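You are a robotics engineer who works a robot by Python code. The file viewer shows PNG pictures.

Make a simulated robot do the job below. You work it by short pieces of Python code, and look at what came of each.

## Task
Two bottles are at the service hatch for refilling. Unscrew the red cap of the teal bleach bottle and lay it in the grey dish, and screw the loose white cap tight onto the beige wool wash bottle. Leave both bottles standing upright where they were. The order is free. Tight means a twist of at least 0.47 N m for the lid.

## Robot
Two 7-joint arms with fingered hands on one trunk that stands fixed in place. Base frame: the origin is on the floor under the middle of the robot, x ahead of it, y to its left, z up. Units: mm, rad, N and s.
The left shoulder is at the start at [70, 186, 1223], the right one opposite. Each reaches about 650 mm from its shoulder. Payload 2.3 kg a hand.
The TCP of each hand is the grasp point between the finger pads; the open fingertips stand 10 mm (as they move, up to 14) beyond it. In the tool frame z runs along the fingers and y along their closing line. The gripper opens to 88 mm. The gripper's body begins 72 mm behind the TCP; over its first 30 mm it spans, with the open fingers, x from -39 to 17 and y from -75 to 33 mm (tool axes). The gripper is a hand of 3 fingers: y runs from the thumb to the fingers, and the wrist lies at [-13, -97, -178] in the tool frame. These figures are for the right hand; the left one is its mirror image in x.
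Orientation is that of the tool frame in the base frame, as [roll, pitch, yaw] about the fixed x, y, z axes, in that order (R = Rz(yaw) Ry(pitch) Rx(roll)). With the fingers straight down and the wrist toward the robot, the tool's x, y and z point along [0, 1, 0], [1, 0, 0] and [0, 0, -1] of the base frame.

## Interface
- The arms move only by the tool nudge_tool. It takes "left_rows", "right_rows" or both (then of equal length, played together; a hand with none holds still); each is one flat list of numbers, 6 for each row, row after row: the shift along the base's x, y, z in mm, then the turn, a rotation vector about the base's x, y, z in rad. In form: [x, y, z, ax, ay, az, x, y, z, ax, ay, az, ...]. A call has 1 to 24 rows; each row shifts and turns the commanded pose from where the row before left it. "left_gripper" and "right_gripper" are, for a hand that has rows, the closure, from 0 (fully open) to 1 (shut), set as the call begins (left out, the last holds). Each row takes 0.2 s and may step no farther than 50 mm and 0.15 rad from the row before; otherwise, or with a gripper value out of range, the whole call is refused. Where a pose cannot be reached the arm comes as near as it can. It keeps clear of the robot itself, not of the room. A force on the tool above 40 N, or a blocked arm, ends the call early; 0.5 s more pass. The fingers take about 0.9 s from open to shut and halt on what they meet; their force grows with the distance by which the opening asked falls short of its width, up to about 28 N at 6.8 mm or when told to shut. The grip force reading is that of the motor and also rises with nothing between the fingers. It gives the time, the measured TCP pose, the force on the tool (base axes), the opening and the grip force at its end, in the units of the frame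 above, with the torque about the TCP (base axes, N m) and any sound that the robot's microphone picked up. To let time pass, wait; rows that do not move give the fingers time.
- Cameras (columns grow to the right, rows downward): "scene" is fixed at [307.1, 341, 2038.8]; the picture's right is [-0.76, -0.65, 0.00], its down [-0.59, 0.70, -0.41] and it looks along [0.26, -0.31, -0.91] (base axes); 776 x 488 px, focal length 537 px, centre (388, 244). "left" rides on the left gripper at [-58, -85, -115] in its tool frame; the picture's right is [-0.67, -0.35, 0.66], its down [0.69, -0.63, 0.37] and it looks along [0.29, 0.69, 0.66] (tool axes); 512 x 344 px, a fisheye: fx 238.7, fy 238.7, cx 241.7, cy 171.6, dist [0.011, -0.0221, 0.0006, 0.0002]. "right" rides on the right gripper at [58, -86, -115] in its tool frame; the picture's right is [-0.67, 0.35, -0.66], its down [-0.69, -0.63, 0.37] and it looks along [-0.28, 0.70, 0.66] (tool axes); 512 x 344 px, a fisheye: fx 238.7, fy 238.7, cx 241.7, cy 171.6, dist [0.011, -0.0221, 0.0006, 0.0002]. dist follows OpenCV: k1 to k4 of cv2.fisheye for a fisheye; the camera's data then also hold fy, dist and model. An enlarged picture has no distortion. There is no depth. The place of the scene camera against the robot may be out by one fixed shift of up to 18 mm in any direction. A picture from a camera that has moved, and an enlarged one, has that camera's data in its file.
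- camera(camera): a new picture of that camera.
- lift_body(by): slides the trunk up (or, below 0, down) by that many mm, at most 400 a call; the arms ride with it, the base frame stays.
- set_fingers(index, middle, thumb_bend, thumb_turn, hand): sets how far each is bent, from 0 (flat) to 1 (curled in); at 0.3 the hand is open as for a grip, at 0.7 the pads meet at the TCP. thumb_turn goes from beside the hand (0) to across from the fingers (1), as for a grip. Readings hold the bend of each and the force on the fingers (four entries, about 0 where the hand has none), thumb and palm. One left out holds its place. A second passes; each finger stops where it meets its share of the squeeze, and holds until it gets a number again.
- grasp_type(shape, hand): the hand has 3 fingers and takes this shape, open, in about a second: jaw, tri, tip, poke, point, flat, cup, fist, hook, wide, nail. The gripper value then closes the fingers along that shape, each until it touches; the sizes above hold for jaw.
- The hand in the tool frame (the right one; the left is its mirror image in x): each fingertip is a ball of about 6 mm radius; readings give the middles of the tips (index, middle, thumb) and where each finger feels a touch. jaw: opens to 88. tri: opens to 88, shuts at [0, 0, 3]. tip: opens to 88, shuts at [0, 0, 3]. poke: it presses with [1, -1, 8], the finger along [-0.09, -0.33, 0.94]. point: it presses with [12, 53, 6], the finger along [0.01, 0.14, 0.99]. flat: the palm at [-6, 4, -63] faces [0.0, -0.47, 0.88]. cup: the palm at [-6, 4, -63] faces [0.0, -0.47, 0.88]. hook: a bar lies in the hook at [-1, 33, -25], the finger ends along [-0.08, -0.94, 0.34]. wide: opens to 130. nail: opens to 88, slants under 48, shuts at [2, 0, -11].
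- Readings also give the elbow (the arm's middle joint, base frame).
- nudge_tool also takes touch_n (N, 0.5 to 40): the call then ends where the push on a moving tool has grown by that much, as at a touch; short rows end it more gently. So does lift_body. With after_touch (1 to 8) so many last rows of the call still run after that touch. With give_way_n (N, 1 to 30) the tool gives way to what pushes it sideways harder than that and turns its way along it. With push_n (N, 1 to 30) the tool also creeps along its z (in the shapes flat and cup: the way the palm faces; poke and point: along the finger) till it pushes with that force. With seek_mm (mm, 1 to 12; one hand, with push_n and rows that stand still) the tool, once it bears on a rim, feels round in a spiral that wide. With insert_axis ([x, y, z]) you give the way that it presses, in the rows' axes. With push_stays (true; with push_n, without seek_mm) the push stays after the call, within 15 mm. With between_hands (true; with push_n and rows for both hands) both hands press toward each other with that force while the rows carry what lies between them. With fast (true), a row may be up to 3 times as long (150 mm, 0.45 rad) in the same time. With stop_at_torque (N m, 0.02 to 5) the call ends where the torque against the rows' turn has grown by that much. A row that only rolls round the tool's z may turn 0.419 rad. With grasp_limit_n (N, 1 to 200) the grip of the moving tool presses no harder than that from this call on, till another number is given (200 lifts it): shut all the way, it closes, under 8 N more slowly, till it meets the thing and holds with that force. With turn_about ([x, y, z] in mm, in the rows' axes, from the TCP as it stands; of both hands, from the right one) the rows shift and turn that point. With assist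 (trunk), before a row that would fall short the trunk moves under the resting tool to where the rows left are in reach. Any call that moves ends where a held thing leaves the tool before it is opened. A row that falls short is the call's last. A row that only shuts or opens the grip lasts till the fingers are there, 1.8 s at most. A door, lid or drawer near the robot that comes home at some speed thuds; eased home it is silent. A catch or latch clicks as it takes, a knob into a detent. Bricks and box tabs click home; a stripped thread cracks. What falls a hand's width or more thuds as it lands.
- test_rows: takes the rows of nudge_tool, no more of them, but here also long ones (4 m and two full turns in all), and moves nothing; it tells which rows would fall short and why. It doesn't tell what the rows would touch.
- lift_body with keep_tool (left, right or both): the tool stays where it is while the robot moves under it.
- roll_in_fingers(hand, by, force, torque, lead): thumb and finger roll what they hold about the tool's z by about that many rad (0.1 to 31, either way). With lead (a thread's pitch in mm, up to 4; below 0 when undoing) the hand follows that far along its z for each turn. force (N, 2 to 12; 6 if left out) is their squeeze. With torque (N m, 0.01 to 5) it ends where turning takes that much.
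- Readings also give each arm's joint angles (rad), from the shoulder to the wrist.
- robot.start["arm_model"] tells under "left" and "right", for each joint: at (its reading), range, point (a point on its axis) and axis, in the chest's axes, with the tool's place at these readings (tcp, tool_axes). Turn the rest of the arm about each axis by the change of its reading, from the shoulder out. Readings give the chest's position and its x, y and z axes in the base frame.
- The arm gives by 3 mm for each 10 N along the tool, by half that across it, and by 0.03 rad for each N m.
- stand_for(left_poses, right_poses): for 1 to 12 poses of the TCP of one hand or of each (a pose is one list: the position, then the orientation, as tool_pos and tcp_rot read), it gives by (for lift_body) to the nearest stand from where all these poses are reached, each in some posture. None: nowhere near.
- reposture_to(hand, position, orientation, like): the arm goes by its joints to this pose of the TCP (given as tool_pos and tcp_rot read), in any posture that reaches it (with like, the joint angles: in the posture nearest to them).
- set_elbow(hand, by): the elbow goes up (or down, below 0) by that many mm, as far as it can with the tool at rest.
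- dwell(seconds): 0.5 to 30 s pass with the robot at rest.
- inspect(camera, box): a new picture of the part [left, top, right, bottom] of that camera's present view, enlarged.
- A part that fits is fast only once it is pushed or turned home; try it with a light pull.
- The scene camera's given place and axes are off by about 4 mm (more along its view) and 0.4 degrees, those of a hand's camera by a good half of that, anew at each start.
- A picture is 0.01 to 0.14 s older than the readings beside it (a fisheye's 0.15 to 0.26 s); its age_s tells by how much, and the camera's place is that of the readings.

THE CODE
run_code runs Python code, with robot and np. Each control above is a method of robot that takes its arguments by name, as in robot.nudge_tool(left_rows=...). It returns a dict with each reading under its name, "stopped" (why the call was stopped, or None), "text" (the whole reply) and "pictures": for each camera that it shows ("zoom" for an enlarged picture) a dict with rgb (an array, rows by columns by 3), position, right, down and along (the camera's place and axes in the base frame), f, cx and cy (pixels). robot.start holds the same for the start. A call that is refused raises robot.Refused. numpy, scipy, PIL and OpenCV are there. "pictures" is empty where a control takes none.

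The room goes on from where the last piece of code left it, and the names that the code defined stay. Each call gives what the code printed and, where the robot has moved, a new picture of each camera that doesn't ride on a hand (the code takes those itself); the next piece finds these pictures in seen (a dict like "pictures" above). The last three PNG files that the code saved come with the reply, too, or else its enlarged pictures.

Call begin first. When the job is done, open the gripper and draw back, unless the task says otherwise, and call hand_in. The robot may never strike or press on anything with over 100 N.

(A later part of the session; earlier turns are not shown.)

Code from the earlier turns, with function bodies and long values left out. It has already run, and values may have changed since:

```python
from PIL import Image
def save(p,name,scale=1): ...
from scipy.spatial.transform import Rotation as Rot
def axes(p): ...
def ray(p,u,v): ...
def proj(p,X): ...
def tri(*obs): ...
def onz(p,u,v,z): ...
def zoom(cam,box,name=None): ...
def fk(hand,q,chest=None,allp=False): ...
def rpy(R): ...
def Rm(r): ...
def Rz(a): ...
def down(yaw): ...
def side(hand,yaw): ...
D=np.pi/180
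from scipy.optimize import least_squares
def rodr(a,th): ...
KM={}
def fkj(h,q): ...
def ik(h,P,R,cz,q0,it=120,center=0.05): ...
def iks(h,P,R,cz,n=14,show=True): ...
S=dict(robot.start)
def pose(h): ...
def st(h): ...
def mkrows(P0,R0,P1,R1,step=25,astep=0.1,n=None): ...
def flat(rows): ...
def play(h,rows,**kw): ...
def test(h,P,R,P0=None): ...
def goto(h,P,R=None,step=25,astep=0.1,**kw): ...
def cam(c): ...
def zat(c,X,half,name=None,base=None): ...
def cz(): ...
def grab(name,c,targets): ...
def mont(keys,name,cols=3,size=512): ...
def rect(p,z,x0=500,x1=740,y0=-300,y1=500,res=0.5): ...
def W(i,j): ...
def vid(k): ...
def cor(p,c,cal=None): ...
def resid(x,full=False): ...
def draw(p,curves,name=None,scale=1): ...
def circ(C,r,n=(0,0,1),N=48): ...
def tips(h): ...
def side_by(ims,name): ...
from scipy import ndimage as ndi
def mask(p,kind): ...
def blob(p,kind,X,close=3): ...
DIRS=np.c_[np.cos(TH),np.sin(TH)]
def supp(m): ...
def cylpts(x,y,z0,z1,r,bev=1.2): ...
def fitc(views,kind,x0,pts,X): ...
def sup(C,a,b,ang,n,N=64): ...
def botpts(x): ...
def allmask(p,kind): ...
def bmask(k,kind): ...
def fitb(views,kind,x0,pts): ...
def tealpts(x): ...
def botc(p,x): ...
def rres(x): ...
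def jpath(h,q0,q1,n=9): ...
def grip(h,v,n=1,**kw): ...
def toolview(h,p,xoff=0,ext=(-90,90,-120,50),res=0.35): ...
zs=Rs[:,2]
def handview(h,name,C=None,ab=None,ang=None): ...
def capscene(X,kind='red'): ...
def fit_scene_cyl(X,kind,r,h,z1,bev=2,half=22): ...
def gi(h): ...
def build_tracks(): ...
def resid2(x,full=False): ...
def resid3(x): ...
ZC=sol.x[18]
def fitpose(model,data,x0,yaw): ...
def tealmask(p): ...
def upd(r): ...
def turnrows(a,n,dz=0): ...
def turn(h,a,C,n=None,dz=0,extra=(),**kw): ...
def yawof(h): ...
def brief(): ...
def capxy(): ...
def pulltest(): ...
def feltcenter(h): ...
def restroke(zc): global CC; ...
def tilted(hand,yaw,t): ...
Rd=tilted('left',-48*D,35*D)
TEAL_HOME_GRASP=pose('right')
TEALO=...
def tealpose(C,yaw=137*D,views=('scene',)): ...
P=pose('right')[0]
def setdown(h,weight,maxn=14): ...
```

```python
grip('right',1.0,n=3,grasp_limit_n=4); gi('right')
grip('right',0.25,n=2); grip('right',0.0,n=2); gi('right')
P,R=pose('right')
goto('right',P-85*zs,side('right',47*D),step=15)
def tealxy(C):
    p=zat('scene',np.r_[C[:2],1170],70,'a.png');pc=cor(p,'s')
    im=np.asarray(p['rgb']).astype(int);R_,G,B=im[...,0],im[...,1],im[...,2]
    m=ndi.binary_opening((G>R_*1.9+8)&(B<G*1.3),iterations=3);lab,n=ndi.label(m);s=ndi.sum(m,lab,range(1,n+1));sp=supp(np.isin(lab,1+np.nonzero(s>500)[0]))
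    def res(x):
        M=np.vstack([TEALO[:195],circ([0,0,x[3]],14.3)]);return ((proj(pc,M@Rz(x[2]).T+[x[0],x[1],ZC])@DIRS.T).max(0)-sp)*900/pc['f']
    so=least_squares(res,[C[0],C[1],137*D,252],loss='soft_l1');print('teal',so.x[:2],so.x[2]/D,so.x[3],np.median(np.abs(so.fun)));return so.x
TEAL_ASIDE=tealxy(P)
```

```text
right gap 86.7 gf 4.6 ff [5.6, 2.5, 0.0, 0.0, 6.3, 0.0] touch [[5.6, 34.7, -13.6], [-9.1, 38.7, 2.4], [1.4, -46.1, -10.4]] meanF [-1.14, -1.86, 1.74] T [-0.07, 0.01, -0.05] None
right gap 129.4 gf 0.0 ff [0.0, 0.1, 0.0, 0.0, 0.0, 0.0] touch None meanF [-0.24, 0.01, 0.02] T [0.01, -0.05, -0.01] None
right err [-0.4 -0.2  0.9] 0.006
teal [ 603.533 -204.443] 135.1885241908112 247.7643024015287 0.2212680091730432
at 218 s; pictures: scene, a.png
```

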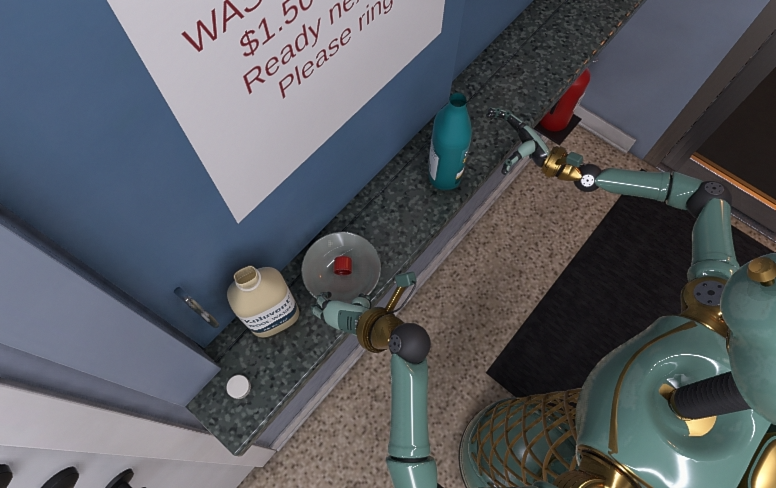

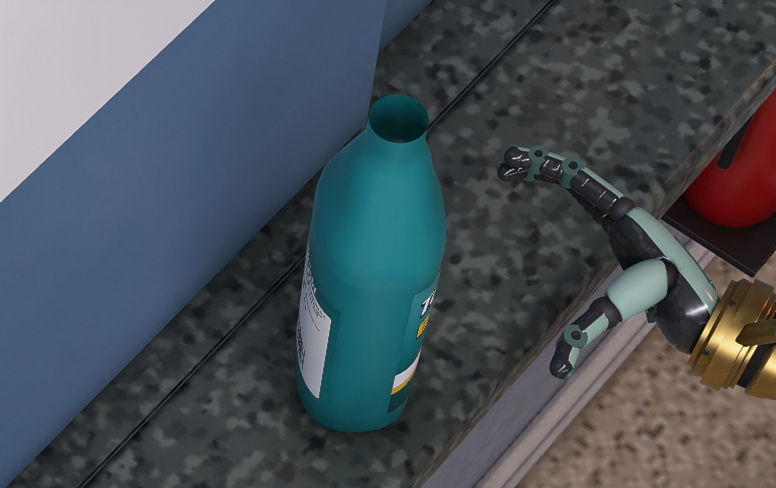

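```python
goto('right',[480,-310,1170],side('right',47*D),step=20)
def tilt2(hand,yaw,t,rho):
    R=tilted(hand,yaw,t); hd=Rz(yaw)@np.array([1.,0,0])
    return Rot.from_rotvec(hd*rho*(1 if hand=='left' else -1)).as_matrix()@R
Rw=tilt2('left',-30*D,26*D,5*D); print(Rw, Rw@np.array([13,-97,-178]))
WC=np.array([610.4,391.8,1052.5])
q=np.array(S['left_joint angles'])
for P in ([540,300,1150],[560,380,1120],WC+[0,0,40],WC):
    q,e,pts=ik('left',P,Rw,cz(),q);print(q,round(e,1),pts[3].round(),pts[5].round())
goto('left',[530,280,1160],Rw,step=20,left_gripper=0.33)
goto('left',[565,380,1125],Rw,step=20); st('left')
print(test('left',WC,Rw))
p=zat('left',WC,60);pc=cor(p,'l')
draw(p,[(pc,circ([WC[0],WC[1],1061],20),'red'),(pc,circ([WC[0],WC[1],ZC],20),'red')],'a.png',1.5);
```

```text
right err [0.5 0.8 0.2] 0.007
[[-0.759  0.498  0.419]
 [ 0.482  0.863 -0.151]
 [-0.437  0.087 -0.895]] [-132.734  -50.473  145.245]
[ 1.967  0.903  1.29   1.545  1.017  1.307 -1.252] 0.0 [ 222.  352. 1280.] [ 408.  249. 1295.]
[ 1.907  0.954  1.194  1.247  1.087  1.008 -1.485] 0.0 [ 218.  361. 1266.] [ 428.  329. 1265.]
[ 1.71   0.642  1.208  0.611  1.34   0.798 -1.789] 0.0 [ 269.  306. 1244.] [ 478.  341. 1238.]
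[ 1.621  0.631  1.163  0.596  1.335  0.7   -1.72 ] 0.0 [ 271.  304. 1226.] [ 478.  341. 1198.]
left err [1.2 0.1 0.4] 0.005
left err [-0.5 -1.6 -0.2] 0.003
left P [ 564.5  378.4 1124.8] z [ 0.419 -0.151 -0.895] y [0.496 0.864 0.086] F [-0.2, 0.6, 0.3] T [0.02, -0.01, -0.01] gap 59.2 gf 0.0 ff [0.0, 0.0, 0.0, 0.0, 0.0, 0.1] q [1.745, 0.96, 1.496, 1.222, 0.981, 1.11, -1.566] stop None
every row is in reach
left fingertips at the last pose, as now bent (base frame): [[633.0, 420.0, 1056.0], [623.0, 426.0, 1049.0], [594.0, 361.0, 1047.0]]
at 224 s; pictures: scene, a.png
```

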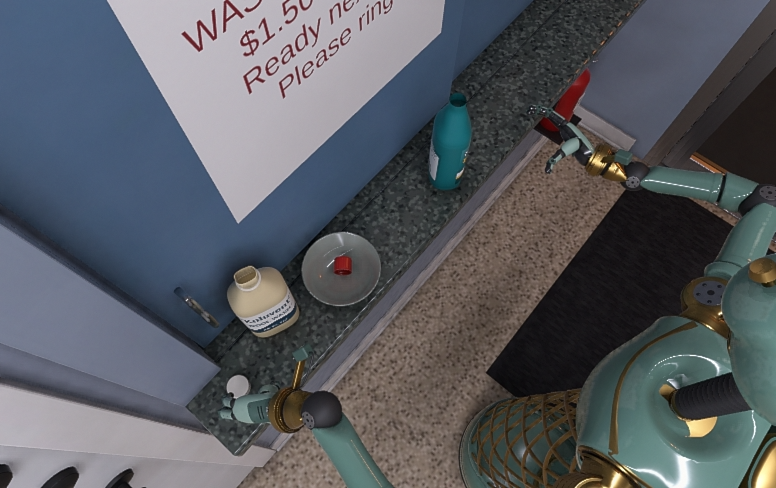

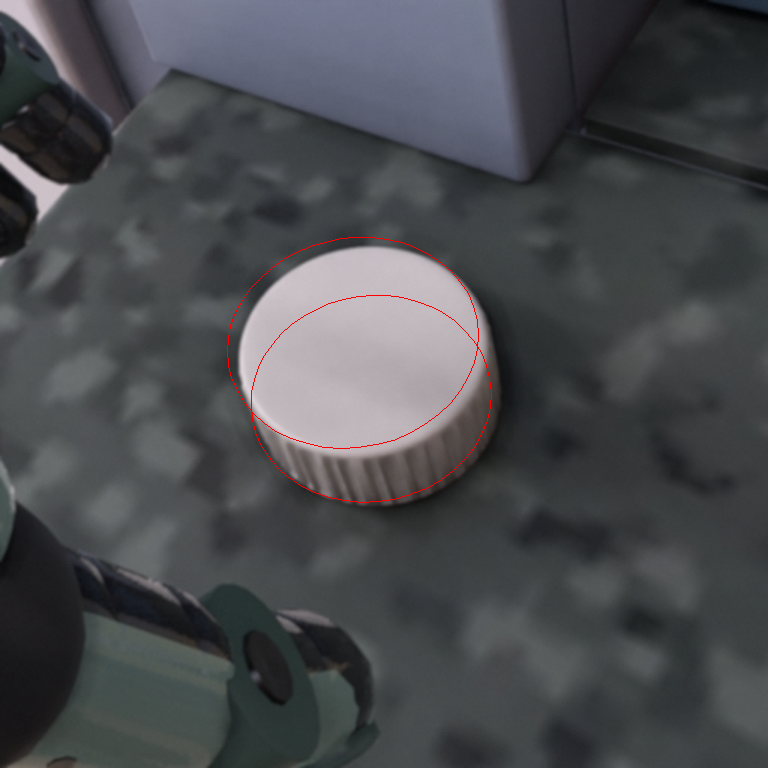

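```python
WC=np.array([610.5,390.5,1052.5])
goto('left',WC+[-3,0,32],Rw,step=15); goto('left',WC+[0,0,18],Rw,step=6); st('left')
r=play('left',[[0,0,-1.5,0,0,0]]*16,touch_n=2); st('left'); gi('left'); print(tips('left'))
p=zat('left',WC,70);pc=cor(p,'l')
draw(p,[(pc,circ([WC[0],WC[1],1061],20),'red'),(pc,circ([WC[0],WC[1],ZC],20),'red')]+[(pc,circ(t,6,t-p['position']),'yellow') for t in tips('left')],'a.png',1.5);
zat('scene',WC,40,'b.png');
```

```text
left err [ 1.2  0.4 -1. ] 0.003
left err [0.6 0.  1.1] 0.003
left P [ 611.1  390.5 1071.6] z [ 0.419 -0.151 -0.895] y [0.496 0.864 0.086] F [-0.3, 0.2, -0.1] T [-0.01, 0.01, 0.03] gap 59.2 gf 0.0 ff [0.1, 0.0, 0.1, 0.0, 0.1, 0.0] q [1.581, 0.684, 1.496, 0.661, 1.091, 0.836, -1.761] stop None
STOPPED stopped in row 11 (left hand): the force on the tool changed by as much as was asked; the commanded pose now lies on the row's line, as far along as the tool got
left P [ 609.   391.7 1057.1] z [ 0.419 -0.151 -0.895] y [0.496 0.864 0.086] F [-0.5, 0.3, -0.6] T [-0.03, 0.01, -0.02] gap 58.8 gf 0.0 ff [0.0, 0.0, 0.1, 0.1, 0.7, 0.0] q [1.552, 0.682, 1.487, 0.656, 1.086, 0.806, -1.74] stop stopped in row 11 (left hand): the force on the tool changed by as much as was asked; the commanded pose now lies on the row's line, as far along as the tool got
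left gap 58.8 gf 0.0 ff [0.0, 0.0, 0.1, 0.1, 0.7, 0.0] touch [None, None, [4.0, -38.9, 9.0]] meanF None T [-0.03, 0.01, -0.02] stopped in row 11 (left hand): the force on the tool changed by as much as was asked; the commanded pose now lies on the row's line, as far along as the tool got
[[ 631.287  418.702 1059.612]
 [ 620.547  425.722 1053.294]
 [ 593.655  359.315 1052.377]]
at 230 s; pictures: scene, a.png, b.png
```

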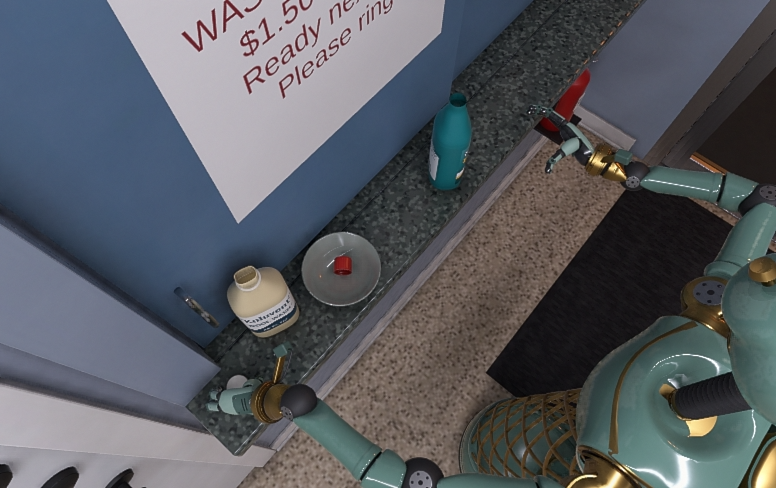

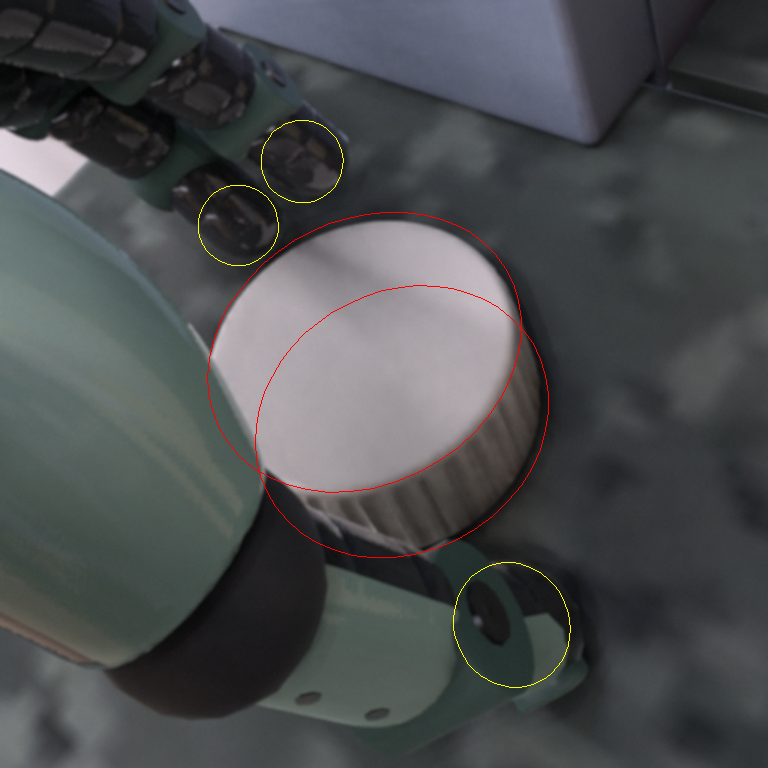

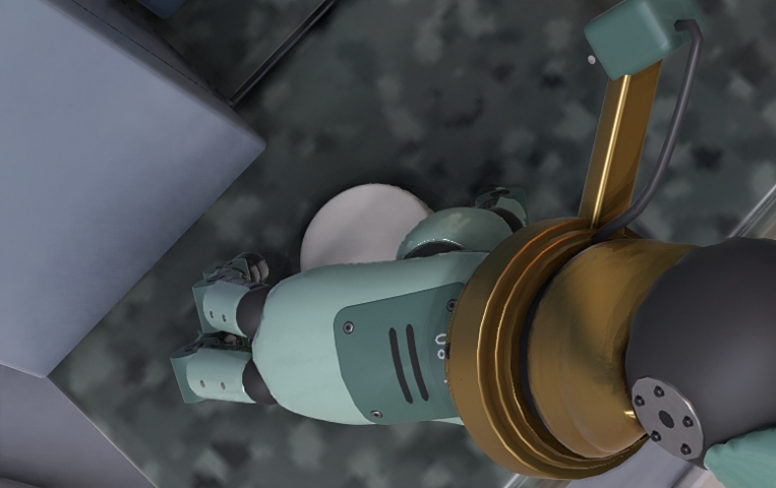

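```python
hd=Rz(-30*D)@np.array([1.,0,0])
play('left',[list(np.r_[1,-0.7,-0.3,-hd*2.5*D])]+[[0]*6]*2); st('left'); print(tips('left'))
grip('left',1.0,n=2,grasp_limit_n=4); gi('left'); print(tips('left'))
grip('left',1.0,n=3,grasp_limit_n=9); gi('left'); print(tips('left'))
p=zat('left',WC,70,'a.png')
```

```text
left P [ 610.1  390.6 1058.9] z [ 0.398 -0.187 -0.898] y [0.504 0.862 0.044] F [0.7, -0.2, -0.5] T [0.0, 0.0, 0.0] gap 56.5 gf 0.0 ff [0.1, 0.0, 0.0, 0.0, 0.0, 0.0] q [1.546, 0.628, 1.531, 0.518, 1.183, 0.808, -1.881] stop None
[[ 632.656  417.476 1059.949]
 [ 622.858  425.395 1053.399]
 [ 591.639  359.334 1056.016]]
left gap 33.7 gf 3.9 ff [2.5, 1.4, 0.0, 0.0, 3.8, 0.0] touch [[-4.5, 17.9, 2.9], [8.2, 17.3, 3.1], [-0.1, -20.0, 1.8]] meanF [-0.02, 0.05, 0.22] T [0.04, 0.04, 0.02] None
[[ 625.646  405.594 1058.73 ]
 [ 615.566  413.183 1052.775]
 [ 598.132  368.558 1054.531]]
left gap 31.3 gf 9.2 ff [5.4, 3.5, 0.0, 0.0, 8.5, 0.1] touch [[-4.5, 18.4, 3.4], [10.6, 17.8, 4.2], [-0.1, -20.4, 1.9]] meanF [0.07, 0.13, 0.22] T [0.04, 0.0, 0.02] None
[[ 625.571  405.217 1058.918]
 [ 614.871  413.436 1052.905]
 [ 598.859  369.694 1054.756]]
at 234 s; pictures: scene, a.png
```

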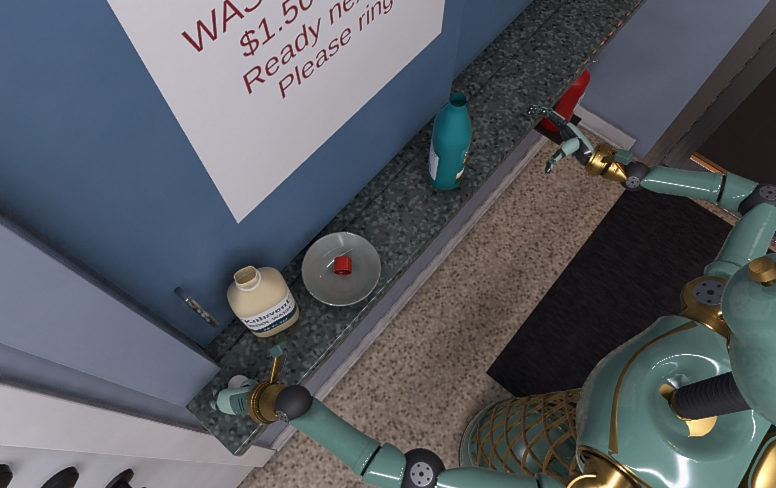

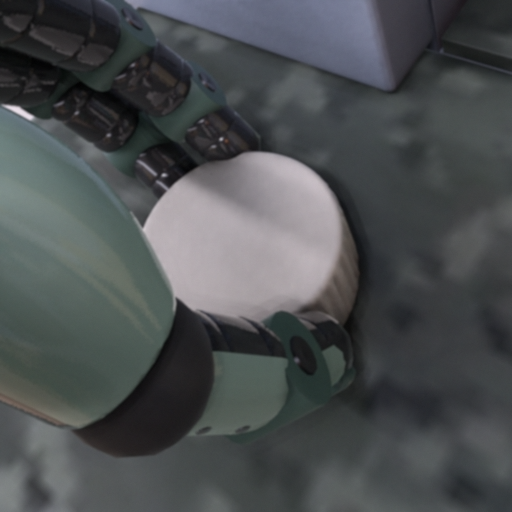

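```python
WGR=pose('left')
play('left',[[-1,-0.4,3,0,0,0]]*4+[[0]*6]*2); gi('left'); st('left')
p2=zat('left',pose('left')[0]+[0,0,-6],70)
side_by([Image.fromarray(p['rgb']),Image.fromarray(p2['rgb'])],'a.png')
Rw=WGR[1]
q=np.array(S['left_joint angles'])
for P,dy in (([570,370,1130],0),([550,250,1140],-10),([550,100,1140],-20),([565,-20,1130],-25),([572,-25,1058],-25)):
    q,e,pts=ik('left',P,Rz(dy*D)@Rw,cz(),q);print(q,round(e,1),pts[3].round(),pts[5].round(),'cam',(P+Rz(dy*D)@Rw@[-58,-85,-115]).round())
```

```text
left gap 30.7 gf 9.9 ff [5.5, 2.9, 0.1, 0.0, 8.6, 0.0] touch [[-4.2, 17.1, 3.5], [8.1, 17.8, 2.9], [-0.9, -20.0, 1.8]] meanF [-0.2, -0.13, 0.17] T [-0.03, 0.02, -0.03] None
left P [ 607.3  389.2 1069.7] z [ 0.397 -0.188 -0.899] y [0.504 0.863 0.042] F [0.3, 0.0, 0.5] T [-0.03, 0.02, -0.03] gap 30.7 gf 9.9 ff [5.5, 2.9, 0.1, 0.0, 8.6, 0.0] q [1.585, 0.689, 1.51, 0.651, 1.148, 0.857, -1.81] stop None
[ 1.853  0.889  1.317  1.128  1.141  1.056 -1.587] 0.0 [ 230.  350. 1265.] [ 441.  326. 1280.] cam [ 526.  291. 1255.]
[ 1.984  0.823  1.224  1.525  1.121  1.161 -1.315] 0.0 [ 233.  339. 1288.] [ 415.  229. 1290.] cam [ 493.  180. 1265.]
[ 2.     0.429  1.2    1.482  1.186  1.167 -1.131] 0.0 [ 274.  262. 1309.] [ 413.  103. 1290.] cam [ 481.   41. 1265.]
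[ 1.883 -0.032  1.257  1.008  1.243  1.148 -1.217] 0.0 [ 292.  157. 1289.] [ 429.   -5. 1280.] cam [ 491.  -73. 1255.]
[ 1.695 -0.075  1.213  0.944  1.085  1.053 -1.123] 0.0 [ 299.  148. 1246.] [ 436.  -10. 1208.] cam [ 498.  -78. 1183.]
at 235 s; pictures: scene, a.png
```

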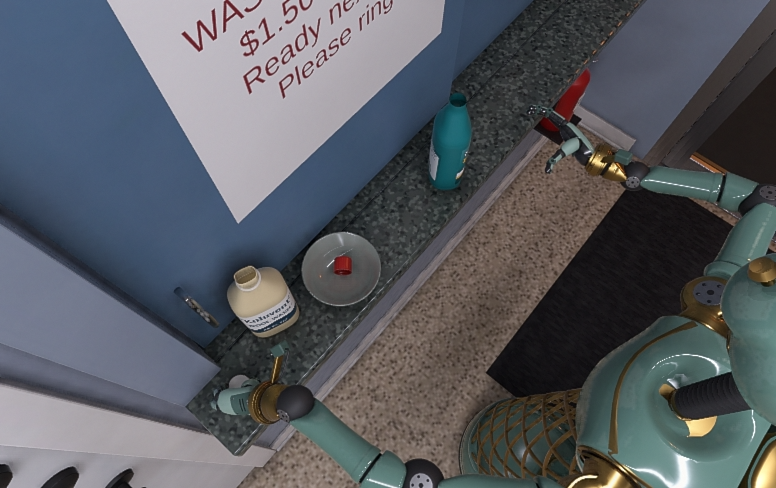

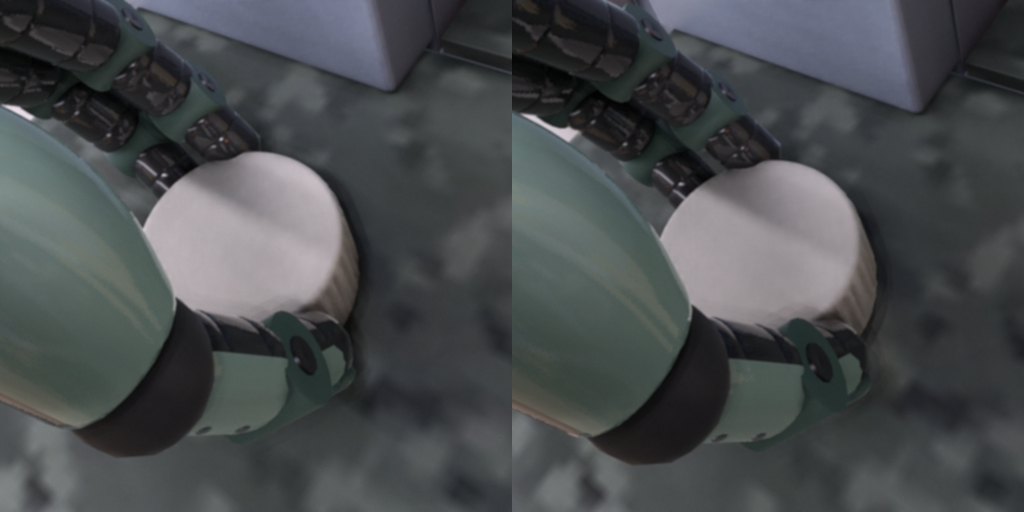

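```python
goto('left',[560,365,1125],Rw,step=12); 
goto('left',[543,240,1135],Rz(-10*D)@Rw,step=18); gi('left')
goto('left',[560,100,1135],Rz(-25*D)@Rw,step=18)
Rw2=Rz(-33*D)@Rw
goto('left',[571,-45,1125],Rw2,step=18); gi('left')
goto('left',[572,-45,1070],Rw2,step=10)
r=play('left',[[0,0,-1.5,0,0,0]]*12,touch_n=1.5); st('left'); gi('left')
zat('left',pose('left')[0]+[0,0,-6],70,'a.png');
```

```text
left err [ 0.7 -1.7  0.3] 0.003
left err [-0.3 -0.1 -1.1] 0.005
left gap 30.7 gf 8.9 ff [5.5, 3.1, 0.0, 0.0, 8.5, 0.0] touch [[-3.9, 17.2, 3.0], [9.7, 17.3, 3.1], [0.6, -20.1, 2.3]] meanF None T [-0.02, -0.05, 0.02] None
left err [-1.1  0.7  0.8] 0.005
left err [ 1.5 -2.  -1.1] 0.007
left gap 31.5 gf 8.7 ff [5.5, 3.4, 0.1, 0.0, 8.9, 0.1] touch [[-4.6, 17.4, 2.3], [9.0, 18.3, 2.4], [-0.1, -20.0, 2.7]] meanF None T [0.01, 0.01, 0.02] None
left err [-0.8  2.8 -0.2] 0.004
STOPPED stopped in row 11 (left hand): the force on the tool changed by as much as was asked; the commanded pose now lies on the row's line, as far along as the tool got
left P [ 570.9  -42.2 1059.3] z [ 0.234 -0.373 -0.898] y [0.892 0.45  0.045] F [-0.1, -0.7, 0.3] T [0.04, 0.02, 0.05] gap 31.9 gf 9.4 ff [5.5, 3.2, 0.1, 0.0, 9.1, 0.1] q [1.613, -0.023, 1.428, 0.979, 0.942, 1.065, -1.297] stop stopped in row 11 (left hand): the force on the tool changed by as much as was asked; the commanded pose now lies on the row's line, as far along as the tool got
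left gap 31.9 gf 9.4 ff [5.5, 3.2, 0.1, 0.0, 9.1, 0.1] touch [[-4.3, 16.9, 1.8], [9.2, 17.7, 3.0], [-0.1, -19.7, 2.2]] meanF None T [0.04, 0.02, 0.05] stopped in row 11 (left hand): the force on the tool changed by as much as was asked; the commanded pose now lies on the row's line, as far along as the tool got
at 249 s; pictures: scene, a.png
```

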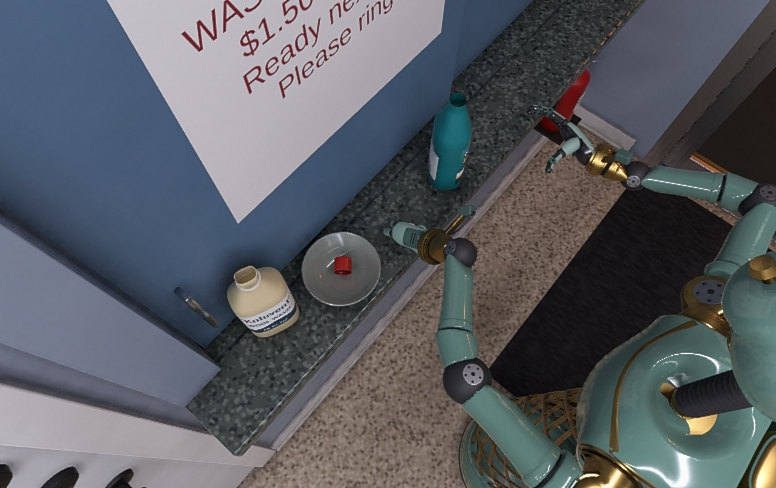

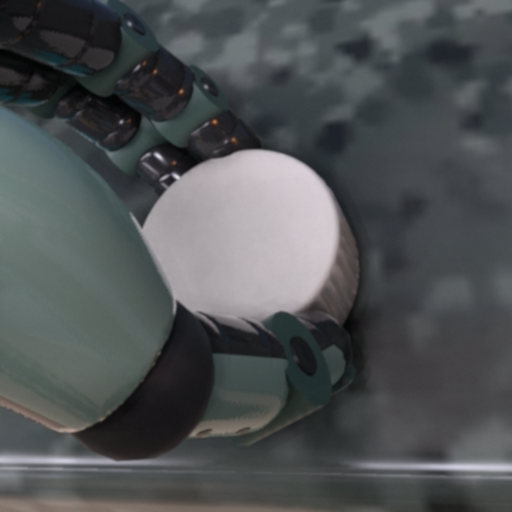

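```python
grip('left',0.35,n=2); gi('left')
play('left',[[0,0,5,0,0,0]]*4+[[-5,3,12,0,0,0]]*5)
goto('left',[500,150,1170],Rz(-15*D)@Rw,step=25)
W2,_=fit_scene_cyl([571,-42,1055],'white',19.9,16.5,1061,bev=1.2);print(W2,_)
def yawrange(h,P,czv,q0,y0,lim=0.12):
    rg=KM[h][5];out={}
    for sgn in (1,-1):
        q=np.array(q0)
        for k in range(0,16):
            y=y0+sgn*10*k
            qn,e,pts=ik(h,P,down(y*D),czv,q,it=60)
            if e>1 or np.minimum(qn-rg[:,0],rg[:,1]-qn).min()<lim or qn[3]<0.6 or (k and np.abs(qn-q).max()>0.7):break
            q=qn;out[y]=(q,pts[3],pts[5])
    return out
for P in ([400,-20,1250],[430,0,1200],[400,-40,1180],[380,-20,1150],[420,-50,1150]):
    o=yawrange('right',P,1282,[2.2,0.4,1.2,1.6,-1.3,-0.9,0.8],20)
    print(P,min(o),max(o))
    for y in (min(o),20,max(o)): print('   ',y,o[y][0],o[y][1].round(),o[y][2].round())
    for yw in (-55,-65,-75):
        q,e,pts=ik('left',np.array(P)-[0,0,102],side('left',yw*D),1282,[1.2,0.8,1.5,2.0,0,0.6,0.],center=0.02);print('    L',yw,q,round(e,1),pts[3].round())
```

```text
left gap 56.6 gf 0.1 ff [0.0, 0.0, 0.0, 0.0, 0.0, 0.0] touch None meanF [-0.04, -0.04, 0.1] T [0.0, 0.02, 0.04] None
left err [-1.   0.4 -0.6] 0.007
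[570.109 -42.118] 0.25482401917716224
[400, -20, 1250] -60 120
    -60 [ 2.455 -0.217  0.994  1.195 -1.025 -1.717  2.077] [ 222. -118. 1444.] [ 341.   58. 1428.]
    20 [ 2.398  0.417  1.227  1.827 -1.39  -1.076  1.054] [ 226. -259. 1437.] [ 313.  -65. 1428.]
    120 [ 2.02   0.172  1.339  0.819 -0.501 -1.661 -1.361] [ 282. -203. 1377.] [ 459.  -98. 1428.]
    L -55 [ 0.838  0.528  1.51   2.221 -0.753  1.381 -0.045] 0.0 [ 228.  282. 1142.]
    L -65 [ 0.88   0.671  1.525  2.226 -0.737  1.094  0.044] 0.0 [ 222.  311. 1159.]
    L -75 [ 0.898  0.778  1.576  2.178 -0.766  0.776  0.149] 0.0 [ 214.  331. 1171.]
[430, 0, 1200] -50 110
    -50 [ 2.258 -0.236  1.032  1.174 -1.239 -1.6    2.029] [ 249. -113. 1411.] [ 358.   66. 1378.]
    20 [ 2.281  0.289  1.113  1.741 -1.51  -0.928  1.122] [ 250. -231. 1421.] [ 343.  -45. 1378.]
    110 [ 1.876  0.131  1.373  0.778 -0.629 -1.491 -1.275] [ 294. -193. 1347.] [ 475.  -87. 1378.]
    L -55 [ 0.748  0.585  1.544  1.978 -0.89   1.158  0.162] 0.0 [ 212.  294. 1133.]
    L -65 [ 0.762  0.691  1.586  1.958 -0.952  0.876  0.273] 0.0 [ 206.  315. 1145.]
    L -75 [ 0.722  0.754  1.709  1.888 -1.11   0.557  0.443] 0.0 [ 197.  327. 1148.]
[400, -40, 1180] -80 140
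    -80 [ 2.3   -0.272  0.834  1.204 -0.924 -1.681  2.413] [ 244. -108. 1414.] [ 371.   53. 1358.]
    20 [ 2.323  0.478  1.058  2.034 -1.656 -0.909  1.258] [ 236. -273. 1419.] [ 313.  -85. 1358.]
    140 [ 1.878  0.118  1.214  0.752 -0.505 -1.759 -1.794] [ 295. -191. 1344.] [ 482.  -93. 1358.]
    L -55 [ 0.647  0.415  1.503  1.895 -0.981  1.256  0.117] 0.0 [ 205.  258. 1107.]
    L -65 [ 0.684  0.532  1.524  1.912 -1.01   1.005  0.21 ] 0.0 [ 205.  283. 1120.]
    L -75 [ 0.682  0.618  1.604  1.878 -1.108  0.711  0.34 ] 0.0 [ 200.  300. 1128.]
[380, -20, 1150] -70 160
    -70 [ 2.271 -0.265  0.939  1.4   -1.047 -1.583  2.499] [ 247. -108. 1411.] [ 335.   67. 1328.]
    20 [ 2.294  0.374  1.025  2.124 -1.812 -0.887  1.513] [ 246. -251. 1419.] [ 293.  -65. 1328.]
    160 [ 1.819 -0.039  1.164  0.692 -0.533 -1.845 -2.065] [ 296. -156. 1329.] [ 475.  -41. 1328.]
    L -55 [ 0.525  0.482  1.501  1.86  -1.139  1.224  0.214] 0.0 [ 180.  272. 1097.]
    L -65 [ 0.561  0.593  1.526  1.872 -1.195  0.985  0.327] 0.0 [ 181.  295. 1111.]
    L -75 [ 0.559  0.673  1.613  1.837 -1.341  0.711  0.502] 0.0 [ 177.  311. 1119.]
[420, -50, 1150] -80 130
    -80 [ 2.175 -0.255  0.804  1.155 -1.017 -1.639  2.41 ] [ 261. -112. 1393.] [ 391.   43. 1328.]
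    20 [ 2.248  0.473  0.969  1.987 -1.762 -0.821  1.265] [ 247. -273. 1405.] [ 333.  -95. 1328.]
    130 [ 1.794  0.173  1.235  0.743 -0.568 -1.651 -1.726] [ 298. -204. 1326.] [ 492. -116. 1328.]
    L -55 [ 0.63   0.331  1.517  1.66  -1.037  1.167  0.248] 0.0 [ 205.  239. 1101.]
    L -65 [ 0.65   0.435  1.554  1.675 -1.111  0.919  0.346] 0.0 [ 205.  262. 1109.]
    L -75 [ 0.636  0.505  1.652  1.637 -1.286  0.634  0.517] 0.0 [ 201.  277. 1114.]
at 256 s; pictures: scene, 401_zoom.png
```

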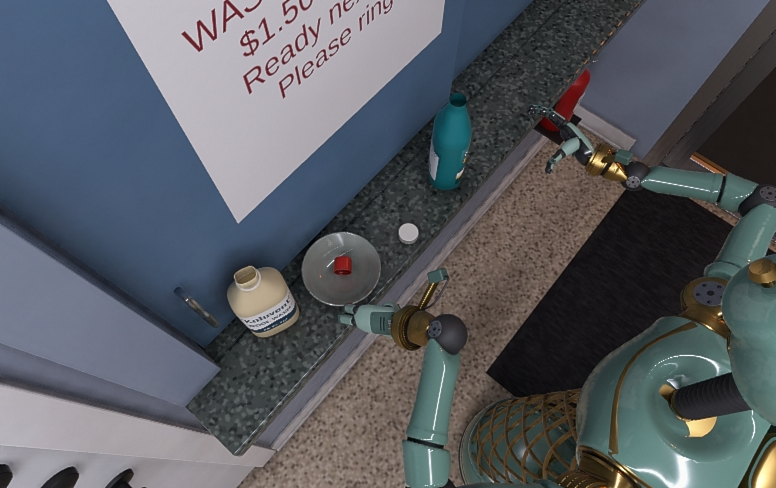

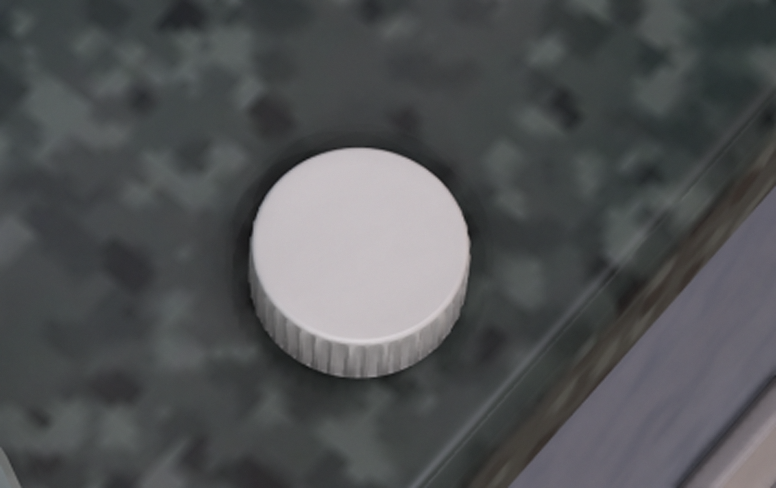

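```python
goto('left',[470,260,1190],Rz(-15*D)@Rw,step=25)
upd(robot.grasp_type(shape='jaw',hand='right')); st('right')
goto('right',[430,-260,1170],side('right',85*D),step=20); st('right')
q=np.array(S['right_joint angles']);P0,R0=pose('right');P1=np.array([440,-130,1150.]);R1=down(16*D)
w=Rot.from_matrix(R1@R0.T).as_rotvec()
for s in np.linspace(0,1,8):
    q,e,pts=ik('right',P0+s*(P1-P0),Rot.from_rotvec(w*s).as_matrix()@R0,cz(),q,center=0.01);print(q,round(e,1),pts[3].round(),pts[5].round())
print(test('right',P1,R1))
```

```text
left err [0.3 0.7 1.6] 0.003
right P [ 481.  -308.5 1169.6] z [ 0.68   0.733 -0.008] y [ 0.733 -0.68   0.002] F [0.0, 0.2, -0.7] T [0.0, 0.03, 0.02] gap 86.9 gf 0.1 ff [0.0, 0.0, 0.0, 0.0, 0.0, 0.0] q [1.021, 1.606, 1.829, 1.915, -1.162, 0.314, 1.094] stop None
right err [ 0.7 -1.6 -0.6] 0.005
right P [ 430.7 -261.6 1169.4] z [0.09  0.996 0.004] y [ 0.996 -0.09  -0.001] F [0.0, -0.2, -0.1] T [-0.02, -0.01, 0.04] gap 86.8 gf 0.0 ff [0.1, 0.0, 0.0, 0.1, 0.0, 0.1] q [1.461, 1.499, 1.412, 1.531, -2.883, 0.838, 2.773] stop None
[ 1.609  1.485  1.239  1.511 -2.854  0.851  2.752] 0.0 [ 115. -412. 1216.] [ 318. -430. 1156.]
[ 2.588  1.258  0.125  1.578 -2.65   0.823  2.526] 0.0 [ 131. -402. 1272.] [ 326. -415. 1190.]
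[ 2.685  0.945 -0.116  1.657 -2.393  0.818  2.279] 0.0 [ 152. -373. 1331.] [ 334. -391. 1223.]
[ 2.71   0.657 -0.221  1.736 -2.207  0.8    2.103] 0.0 [ 168. -329. 1375.] [ 340. -359. 1254.]
[ 2.727  0.388 -0.269  1.806 -2.073  0.764  1.987] 0.0 [ 177. -278. 1405.] [ 345. -319. 1282.]
[ 2.747  0.131 -0.278  1.859 -1.985  0.713  1.929] 0.0 [ 180. -222. 1423.] [ 349. -274. 1304.]
[ 2.774 -0.101 -0.246  1.886 -1.968  0.64   1.944] 0.0 [ 176. -168. 1428.] [ 350. -223. 1320.]
[ 2.808 -0.3   -0.174  1.881 -2.059  0.548  2.059] 0.0 [ 166. -122. 1423.] [ 350. -169. 1328.]
every row is in reach
right fingertips at the last pose, as now bent (base frame): [[482.0, -112.0, 1147.0], [490.0, -126.0, 1147.0], [391.0, -144.0, 1148.0]]
at 260 s; pictures: scene
```

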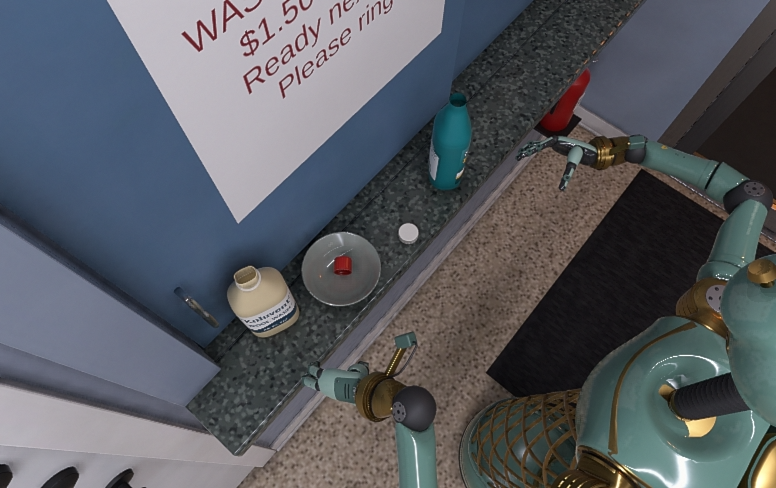

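```python
for P,y in (([380,-230,1170],10),([400,-200,1150],30)):
    qd,e,pts=ik('right',P,down(y*D),cz(),[2.2,0.9,0.9,2.1,-1.6,-0.9,1.2],center=0.0);print(qd,e)
    jpath('right',S['right_joint angles'],qd)
```

```text
[ 2.633  1.228  0.951  2.106 -1.485 -1.239  0.671] 7.287919642145616e-06
0.0 [ 429. -260. 1173.] elbow [ 112. -412. 1214.] wrist [ 316. -429. 1159.]
0.12 [ 468. -258. 1205.] elbow [ 120. -411. 1219.] wrist [ 329. -405. 1182.]
0.25 [ 496. -257. 1228.] elbow [ 127. -409. 1226.] wrist [ 337. -382. 1207.]
0.38 [ 514. -254. 1238.] elbow [ 133. -407. 1235.] wrist [ 340. -359. 1233.]
0.5 [ 518. -246. 1235.] elbow [ 138. -405. 1246.] wrist [ 338. -336. 1260.]
0.62 [ 507. -236. 1223.] elbow [ 140. -403. 1258.] wrist [ 331. -315. 1285.]
0.75 [ 480. -226. 1204.] elbow [ 140. -400. 1271.] wrist [ 320. -295. 1309.]
0.88 [ 436. -223. 1185.] elbow [ 137. -398. 1285.] wrist [ 305. -276. 1330.]
1.0 [ 380. -230. 1170.] elbow [ 131. -395. 1298.] wrist [ 287. -259. 1348.]
[ 2.427  1.152  1.013  1.98  -1.34  -1.043  0.264] 2.2487676162808626e-05
0.0 [ 429. -260. 1173.] elbow [ 112. -412. 1214.] wrist [ 316. -429. 1159.]
0.12 [ 467. -258. 1201.] elbow [ 122. -410. 1218.] wrist [ 331. -406. 1177.]
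0.25 [ 498. -256. 1218.] elbow [ 132. -408. 1224.] wrist [ 341. -383. 1198.]
0.38 [ 518. -251. 1223.] elbow [ 140. -405. 1232.] wrist [ 348. -361. 1220.]
0.5 [ 526. -241. 1216.] elbow [ 148. -402. 1243.] wrist [ 350. -338. 1243.]
0.62 [ 518. -227. 1200.] elbow [ 153. -399. 1255.] wrist [ 349. -317. 1266.]
0.75 [ 493. -212. 1181.] elbow [ 156. -395. 1268.] wrist [ 343. -297. 1288.]
0.88 [ 453. -202. 1162.] elbow [ 157. -391. 1283.] wrist [ 334. -277. 1309.]
1.0 [ 400. -200. 1150.] elbow [ 155. -387. 1298.] wrist [ 322. -259. 1328.]
at 260 s; pictures: none, as the robot has not moved
```

```python
goto('right',[445,-300,1160],side('right',50*D),step=20); st('right')
def simpath(h,wps,center=0.01):
    q=np.array(S[h+'_joint angles']);P0,R0=pose(h)
    for P1,R1 in wps:
        w=Rot.from_matrix(R1@R0.T).as_rotvec();P1=np.array(P1,float)
        for s in np.linspace(0,1,7)[1:]:
            q,e,pts=ik(h,P0+s*(P1-P0),Rot.from_rotvec(w*s).as_matrix()@R0,cz(),q,center=center,it=40);print(q,round(e,1),pts[3].round(),pts[5].round())
        P0,R0=P1,R1
simpath('right',[([440,-270,1110],tilted('right',55*D,50*D)),([430,-200,1120],down(45*D))])
```

```text
right err [-0.8 -0.3 -1.1] 0.004
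right P [ 444.2 -300.3 1158.9] z [0.643 0.766 0.002] y [ 0.766 -0.643  0.003] F [-0.5, 0.0, 0.2] T [0.0, -0.04, -0.01] gap 86.8 gf 0.0 ff [0.0, 0.0, 0.1, 0.0, 0.0, 0.0] q [1.688, 1.74, 1.127, 2.026, -1.44, 0.302, 1.283] stop None
[ 1.656  1.749  1.201  2.048 -1.232  0.175  1.023] 0.0 [  55. -415. 1212.] [ 256. -372. 1158.]
[ 1.284  1.741  1.579  2.073 -0.767  0.129  0.55 ] 0.0 [  58. -415. 1227.] [ 257. -368. 1170.]
[ 0.746  1.765  2.101  2.095 -0.323  0.137  0.122] 0.0 [  65. -414. 1248.] [ 261. -362. 1182.]
[ 0.324  1.839  2.497  2.115 -0.07   0.165 -0.098] 0.0 [  76. -410. 1273.] [ 265. -354. 1194.]
[ 0.18   1.888  2.566  2.14   0.39   0.213 -0.554] 56.0 [  82. -407. 1284.] [ 262. -350. 1187.]
[ 0.467  1.692  2.566  2.141  0.995  0.498 -1.317] 0.1 [  84. -414. 1244.] [ 278. -333. 1215.]
[ 0.61   1.604  2.525  2.07   1.317  0.573 -1.893] 0.0 [  92. -415. 1228.] [ 290. -338. 1225.]
[ 0.747  1.493  2.505  1.995  1.502  0.737 -2.325] 0.0 [ 108. -413. 1211.] [ 305. -338. 1238.]
[ 0.9    1.372  2.464  1.921  1.576  0.929 -2.636] 0.0 [ 131. -407. 1199.] [ 322. -332. 1253.]
[ 1.053  1.254  2.402  1.851  1.6    1.112 -2.879] 0.0 [ 157. -398. 1194.] [ 340. -320. 1269.]
[ 1.182  1.135  2.345  1.788  1.596  1.278 -3.002] 19.1 [ 183. -386. 1195.] [ 356. -301. 1284.]
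[ 1.295  1.016  2.284  1.73   1.579  1.424 -3.002] 62.0 [ 208. -371. 1200.] [ 371. -277. 1298.]
at 262 s; pictures: scene
```

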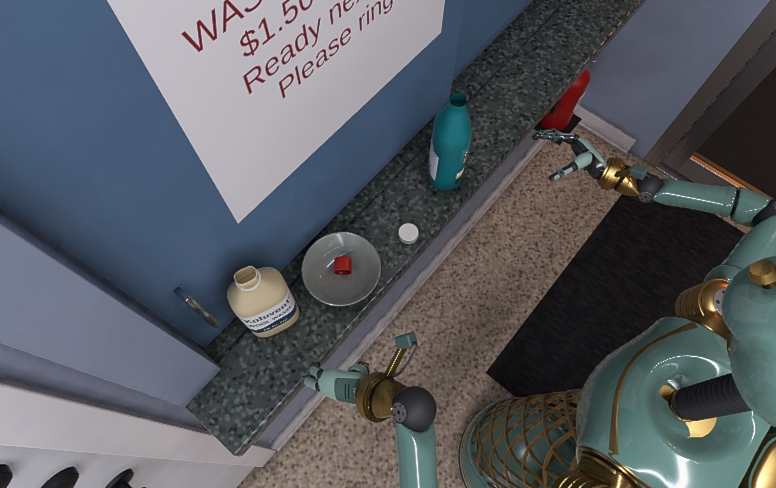

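```python
def jrows(h,q1,n):
    q0=np.array(S[h+'_joint angles']);rows=[];p0,T0,_,_=fkj(h,q0)
    for s in np.linspace(0,1,n+1)[1:]:
        p,T,_,_=fkj(h,q0+(np.array(q1)-q0)*s);rows.append(list(np.r_[p-p0,Rot.from_matrix(T@T0.T).as_rotvec()]));p0,T0=p,T
    return rows
qd,e,pts=ik('right',[400,-230,1130],down(20*D),cz(),[2.0,1.2,1.1,2.0,-1.44,-0.9,1.0],center=0.0);print(qd,e)
jpath('right',S['right_joint angles'],qd)
rows=jrows('right',qd,16);print(np.abs(np.array(rows)).max(0))
print(robot.test_rows(right_rows=flat(rows))['text'])
play('right',rows[:8]); st('right')
```

```text
[ 2.234  1.285  1.198  2.04  -1.547 -1.135  0.431] 1.2574899828042192e-05
0.0 [ 444. -300. 1162.] elbow [  57. -415. 1210.] wrist [ 256. -374. 1148.]
0.12 [ 450. -268. 1154.] elbow [  70. -415. 1211.] wrist [ 271. -363. 1164.]
0.25 [ 450. -242. 1145.] elbow [  84. -415. 1215.] wrist [ 284. -352. 1182.]
0.38 [ 447. -222. 1137.] elbow [  97. -414. 1220.] wrist [ 295. -341. 1202.]
0.5 [ 440. -209. 1130.] elbow [ 109. -413. 1227.] wrist [ 304. -329. 1222.]
0.62 [ 431. -204. 1125.] elbow [ 120. -410. 1235.] wrist [ 310. -316. 1243.]
0.75 [ 421. -207. 1122.] elbow [ 130. -407. 1245.] wrist [ 314. -303. 1265.]
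0.88 [ 411. -216. 1123.] elbow [ 138. -404. 1256.] wrist [ 315. -289. 1286.]
1.0 [ 400. -230. 1130.] elbow [ 146. -399. 1268.] wrist [ 313. -275. 1308.]
[ 5.443 16.192  4.17   0.108  0.03   0.057]
every row is in reach
right fingertips at the last pose, as now bent (base frame): [[442.0, -210.0, 1125.0], [451.0, -223.0, 1126.0], [354.0, -248.0, 1127.0]]
right P [ 440.8 -209.9 1129. ] z [ 0.239  0.705 -0.668] y [ 0.971 -0.162  0.177] F [-0.9, -0.5, 0.6] T [-0.02, 0.01, 0.03] gap 86.8 gf 0.1 ff [0.0, 0.1, 0.0, 0.1, 0.1, 0.1] q [1.831, 1.513, 1.306, 2.037, -1.518, -0.428, 0.876] stop None
at 264 s; pictures: scene
```

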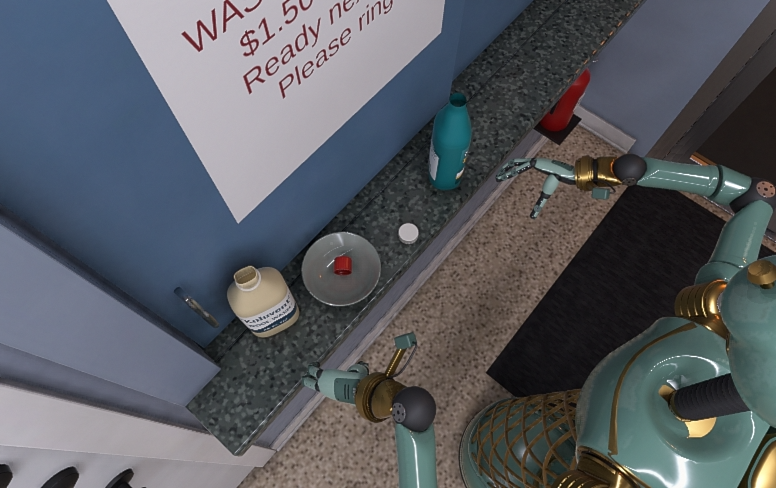

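```python
play('right',rows[8:]); st('right')
Rp=down(12*D); W2=np.array([570.1,-42.1,1053.])
goto('right',[480,-70,1125],Rp,step=20,right_gripper=0.3)
print(test('right',W2,Rp))
goto('right',W2+[-15,0,55],Rp,step=15); goto('right',W2+[0,0,30],Rp,step=8); st('right')
p=zat('right',W2+[0,0,10],75);pc=cor(p,'r')
draw(p,[(pc,circ([W2[0],W2[1],1061],20),'red'),(pc,circ([W2[0],W2[1],ZC],20),'red')]+[(pc,circ(t,6,t-p['position']),'yellow') for t in tips('right')],'a.png',1.5);
p=zat('scene',W2+[0,0,20],40);pc=cor(p,'s')
draw(p,[(pc,circ([W2[0],W2[1],1061],20),'red')]+[(pc,circ(t,6,t-p['position']),'yellow') for t in tips('right')],'b.png');
```

```text
right P [ 401.6 -230.8 1128.2] z [ 0.003 -0.002 -1.   ] y [0.942 0.337 0.003] F [-0.9, 0.3, 0.3] T [-0.05, 0.0, 0.0] gap 86.8 gf 0.0 ff [0.1, 0.0, 0.0, 0.1, 0.0, 0.0] q [2.1, 1.302, 1.361, 2.051, -1.58, -1.176, 0.442] stop None
right err [-0.4  4.3  1.7] 0.006
every row is in reach
right fingertips at the last pose, as now bent (base frame): [[605.0, -33.0, 1048.0], [608.0, -47.0, 1048.0], [533.0, -53.0, 1048.0]]
right err [-0.3 -3.6 -1.8] 0.008
right err [ 0.  -0.1  0.2] 0.004
right P [ 570.1  -42.2 1083.2] z [-0.002 -0.    -1.   ] y [ 0.979  0.205 -0.002] F [-0.1, -0.3, -0.5] T [0.01, -0.01, -0.02] gap 61.9 gf 0.1 ff [0.0, 0.0, 0.0, 0.0, 0.0, 0.0] q [1.756, 0.152, 1.368, 0.883, -1.674, -0.995, 0.614] stop None
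at 272 s; pictures: scene, a.png, b.png
```

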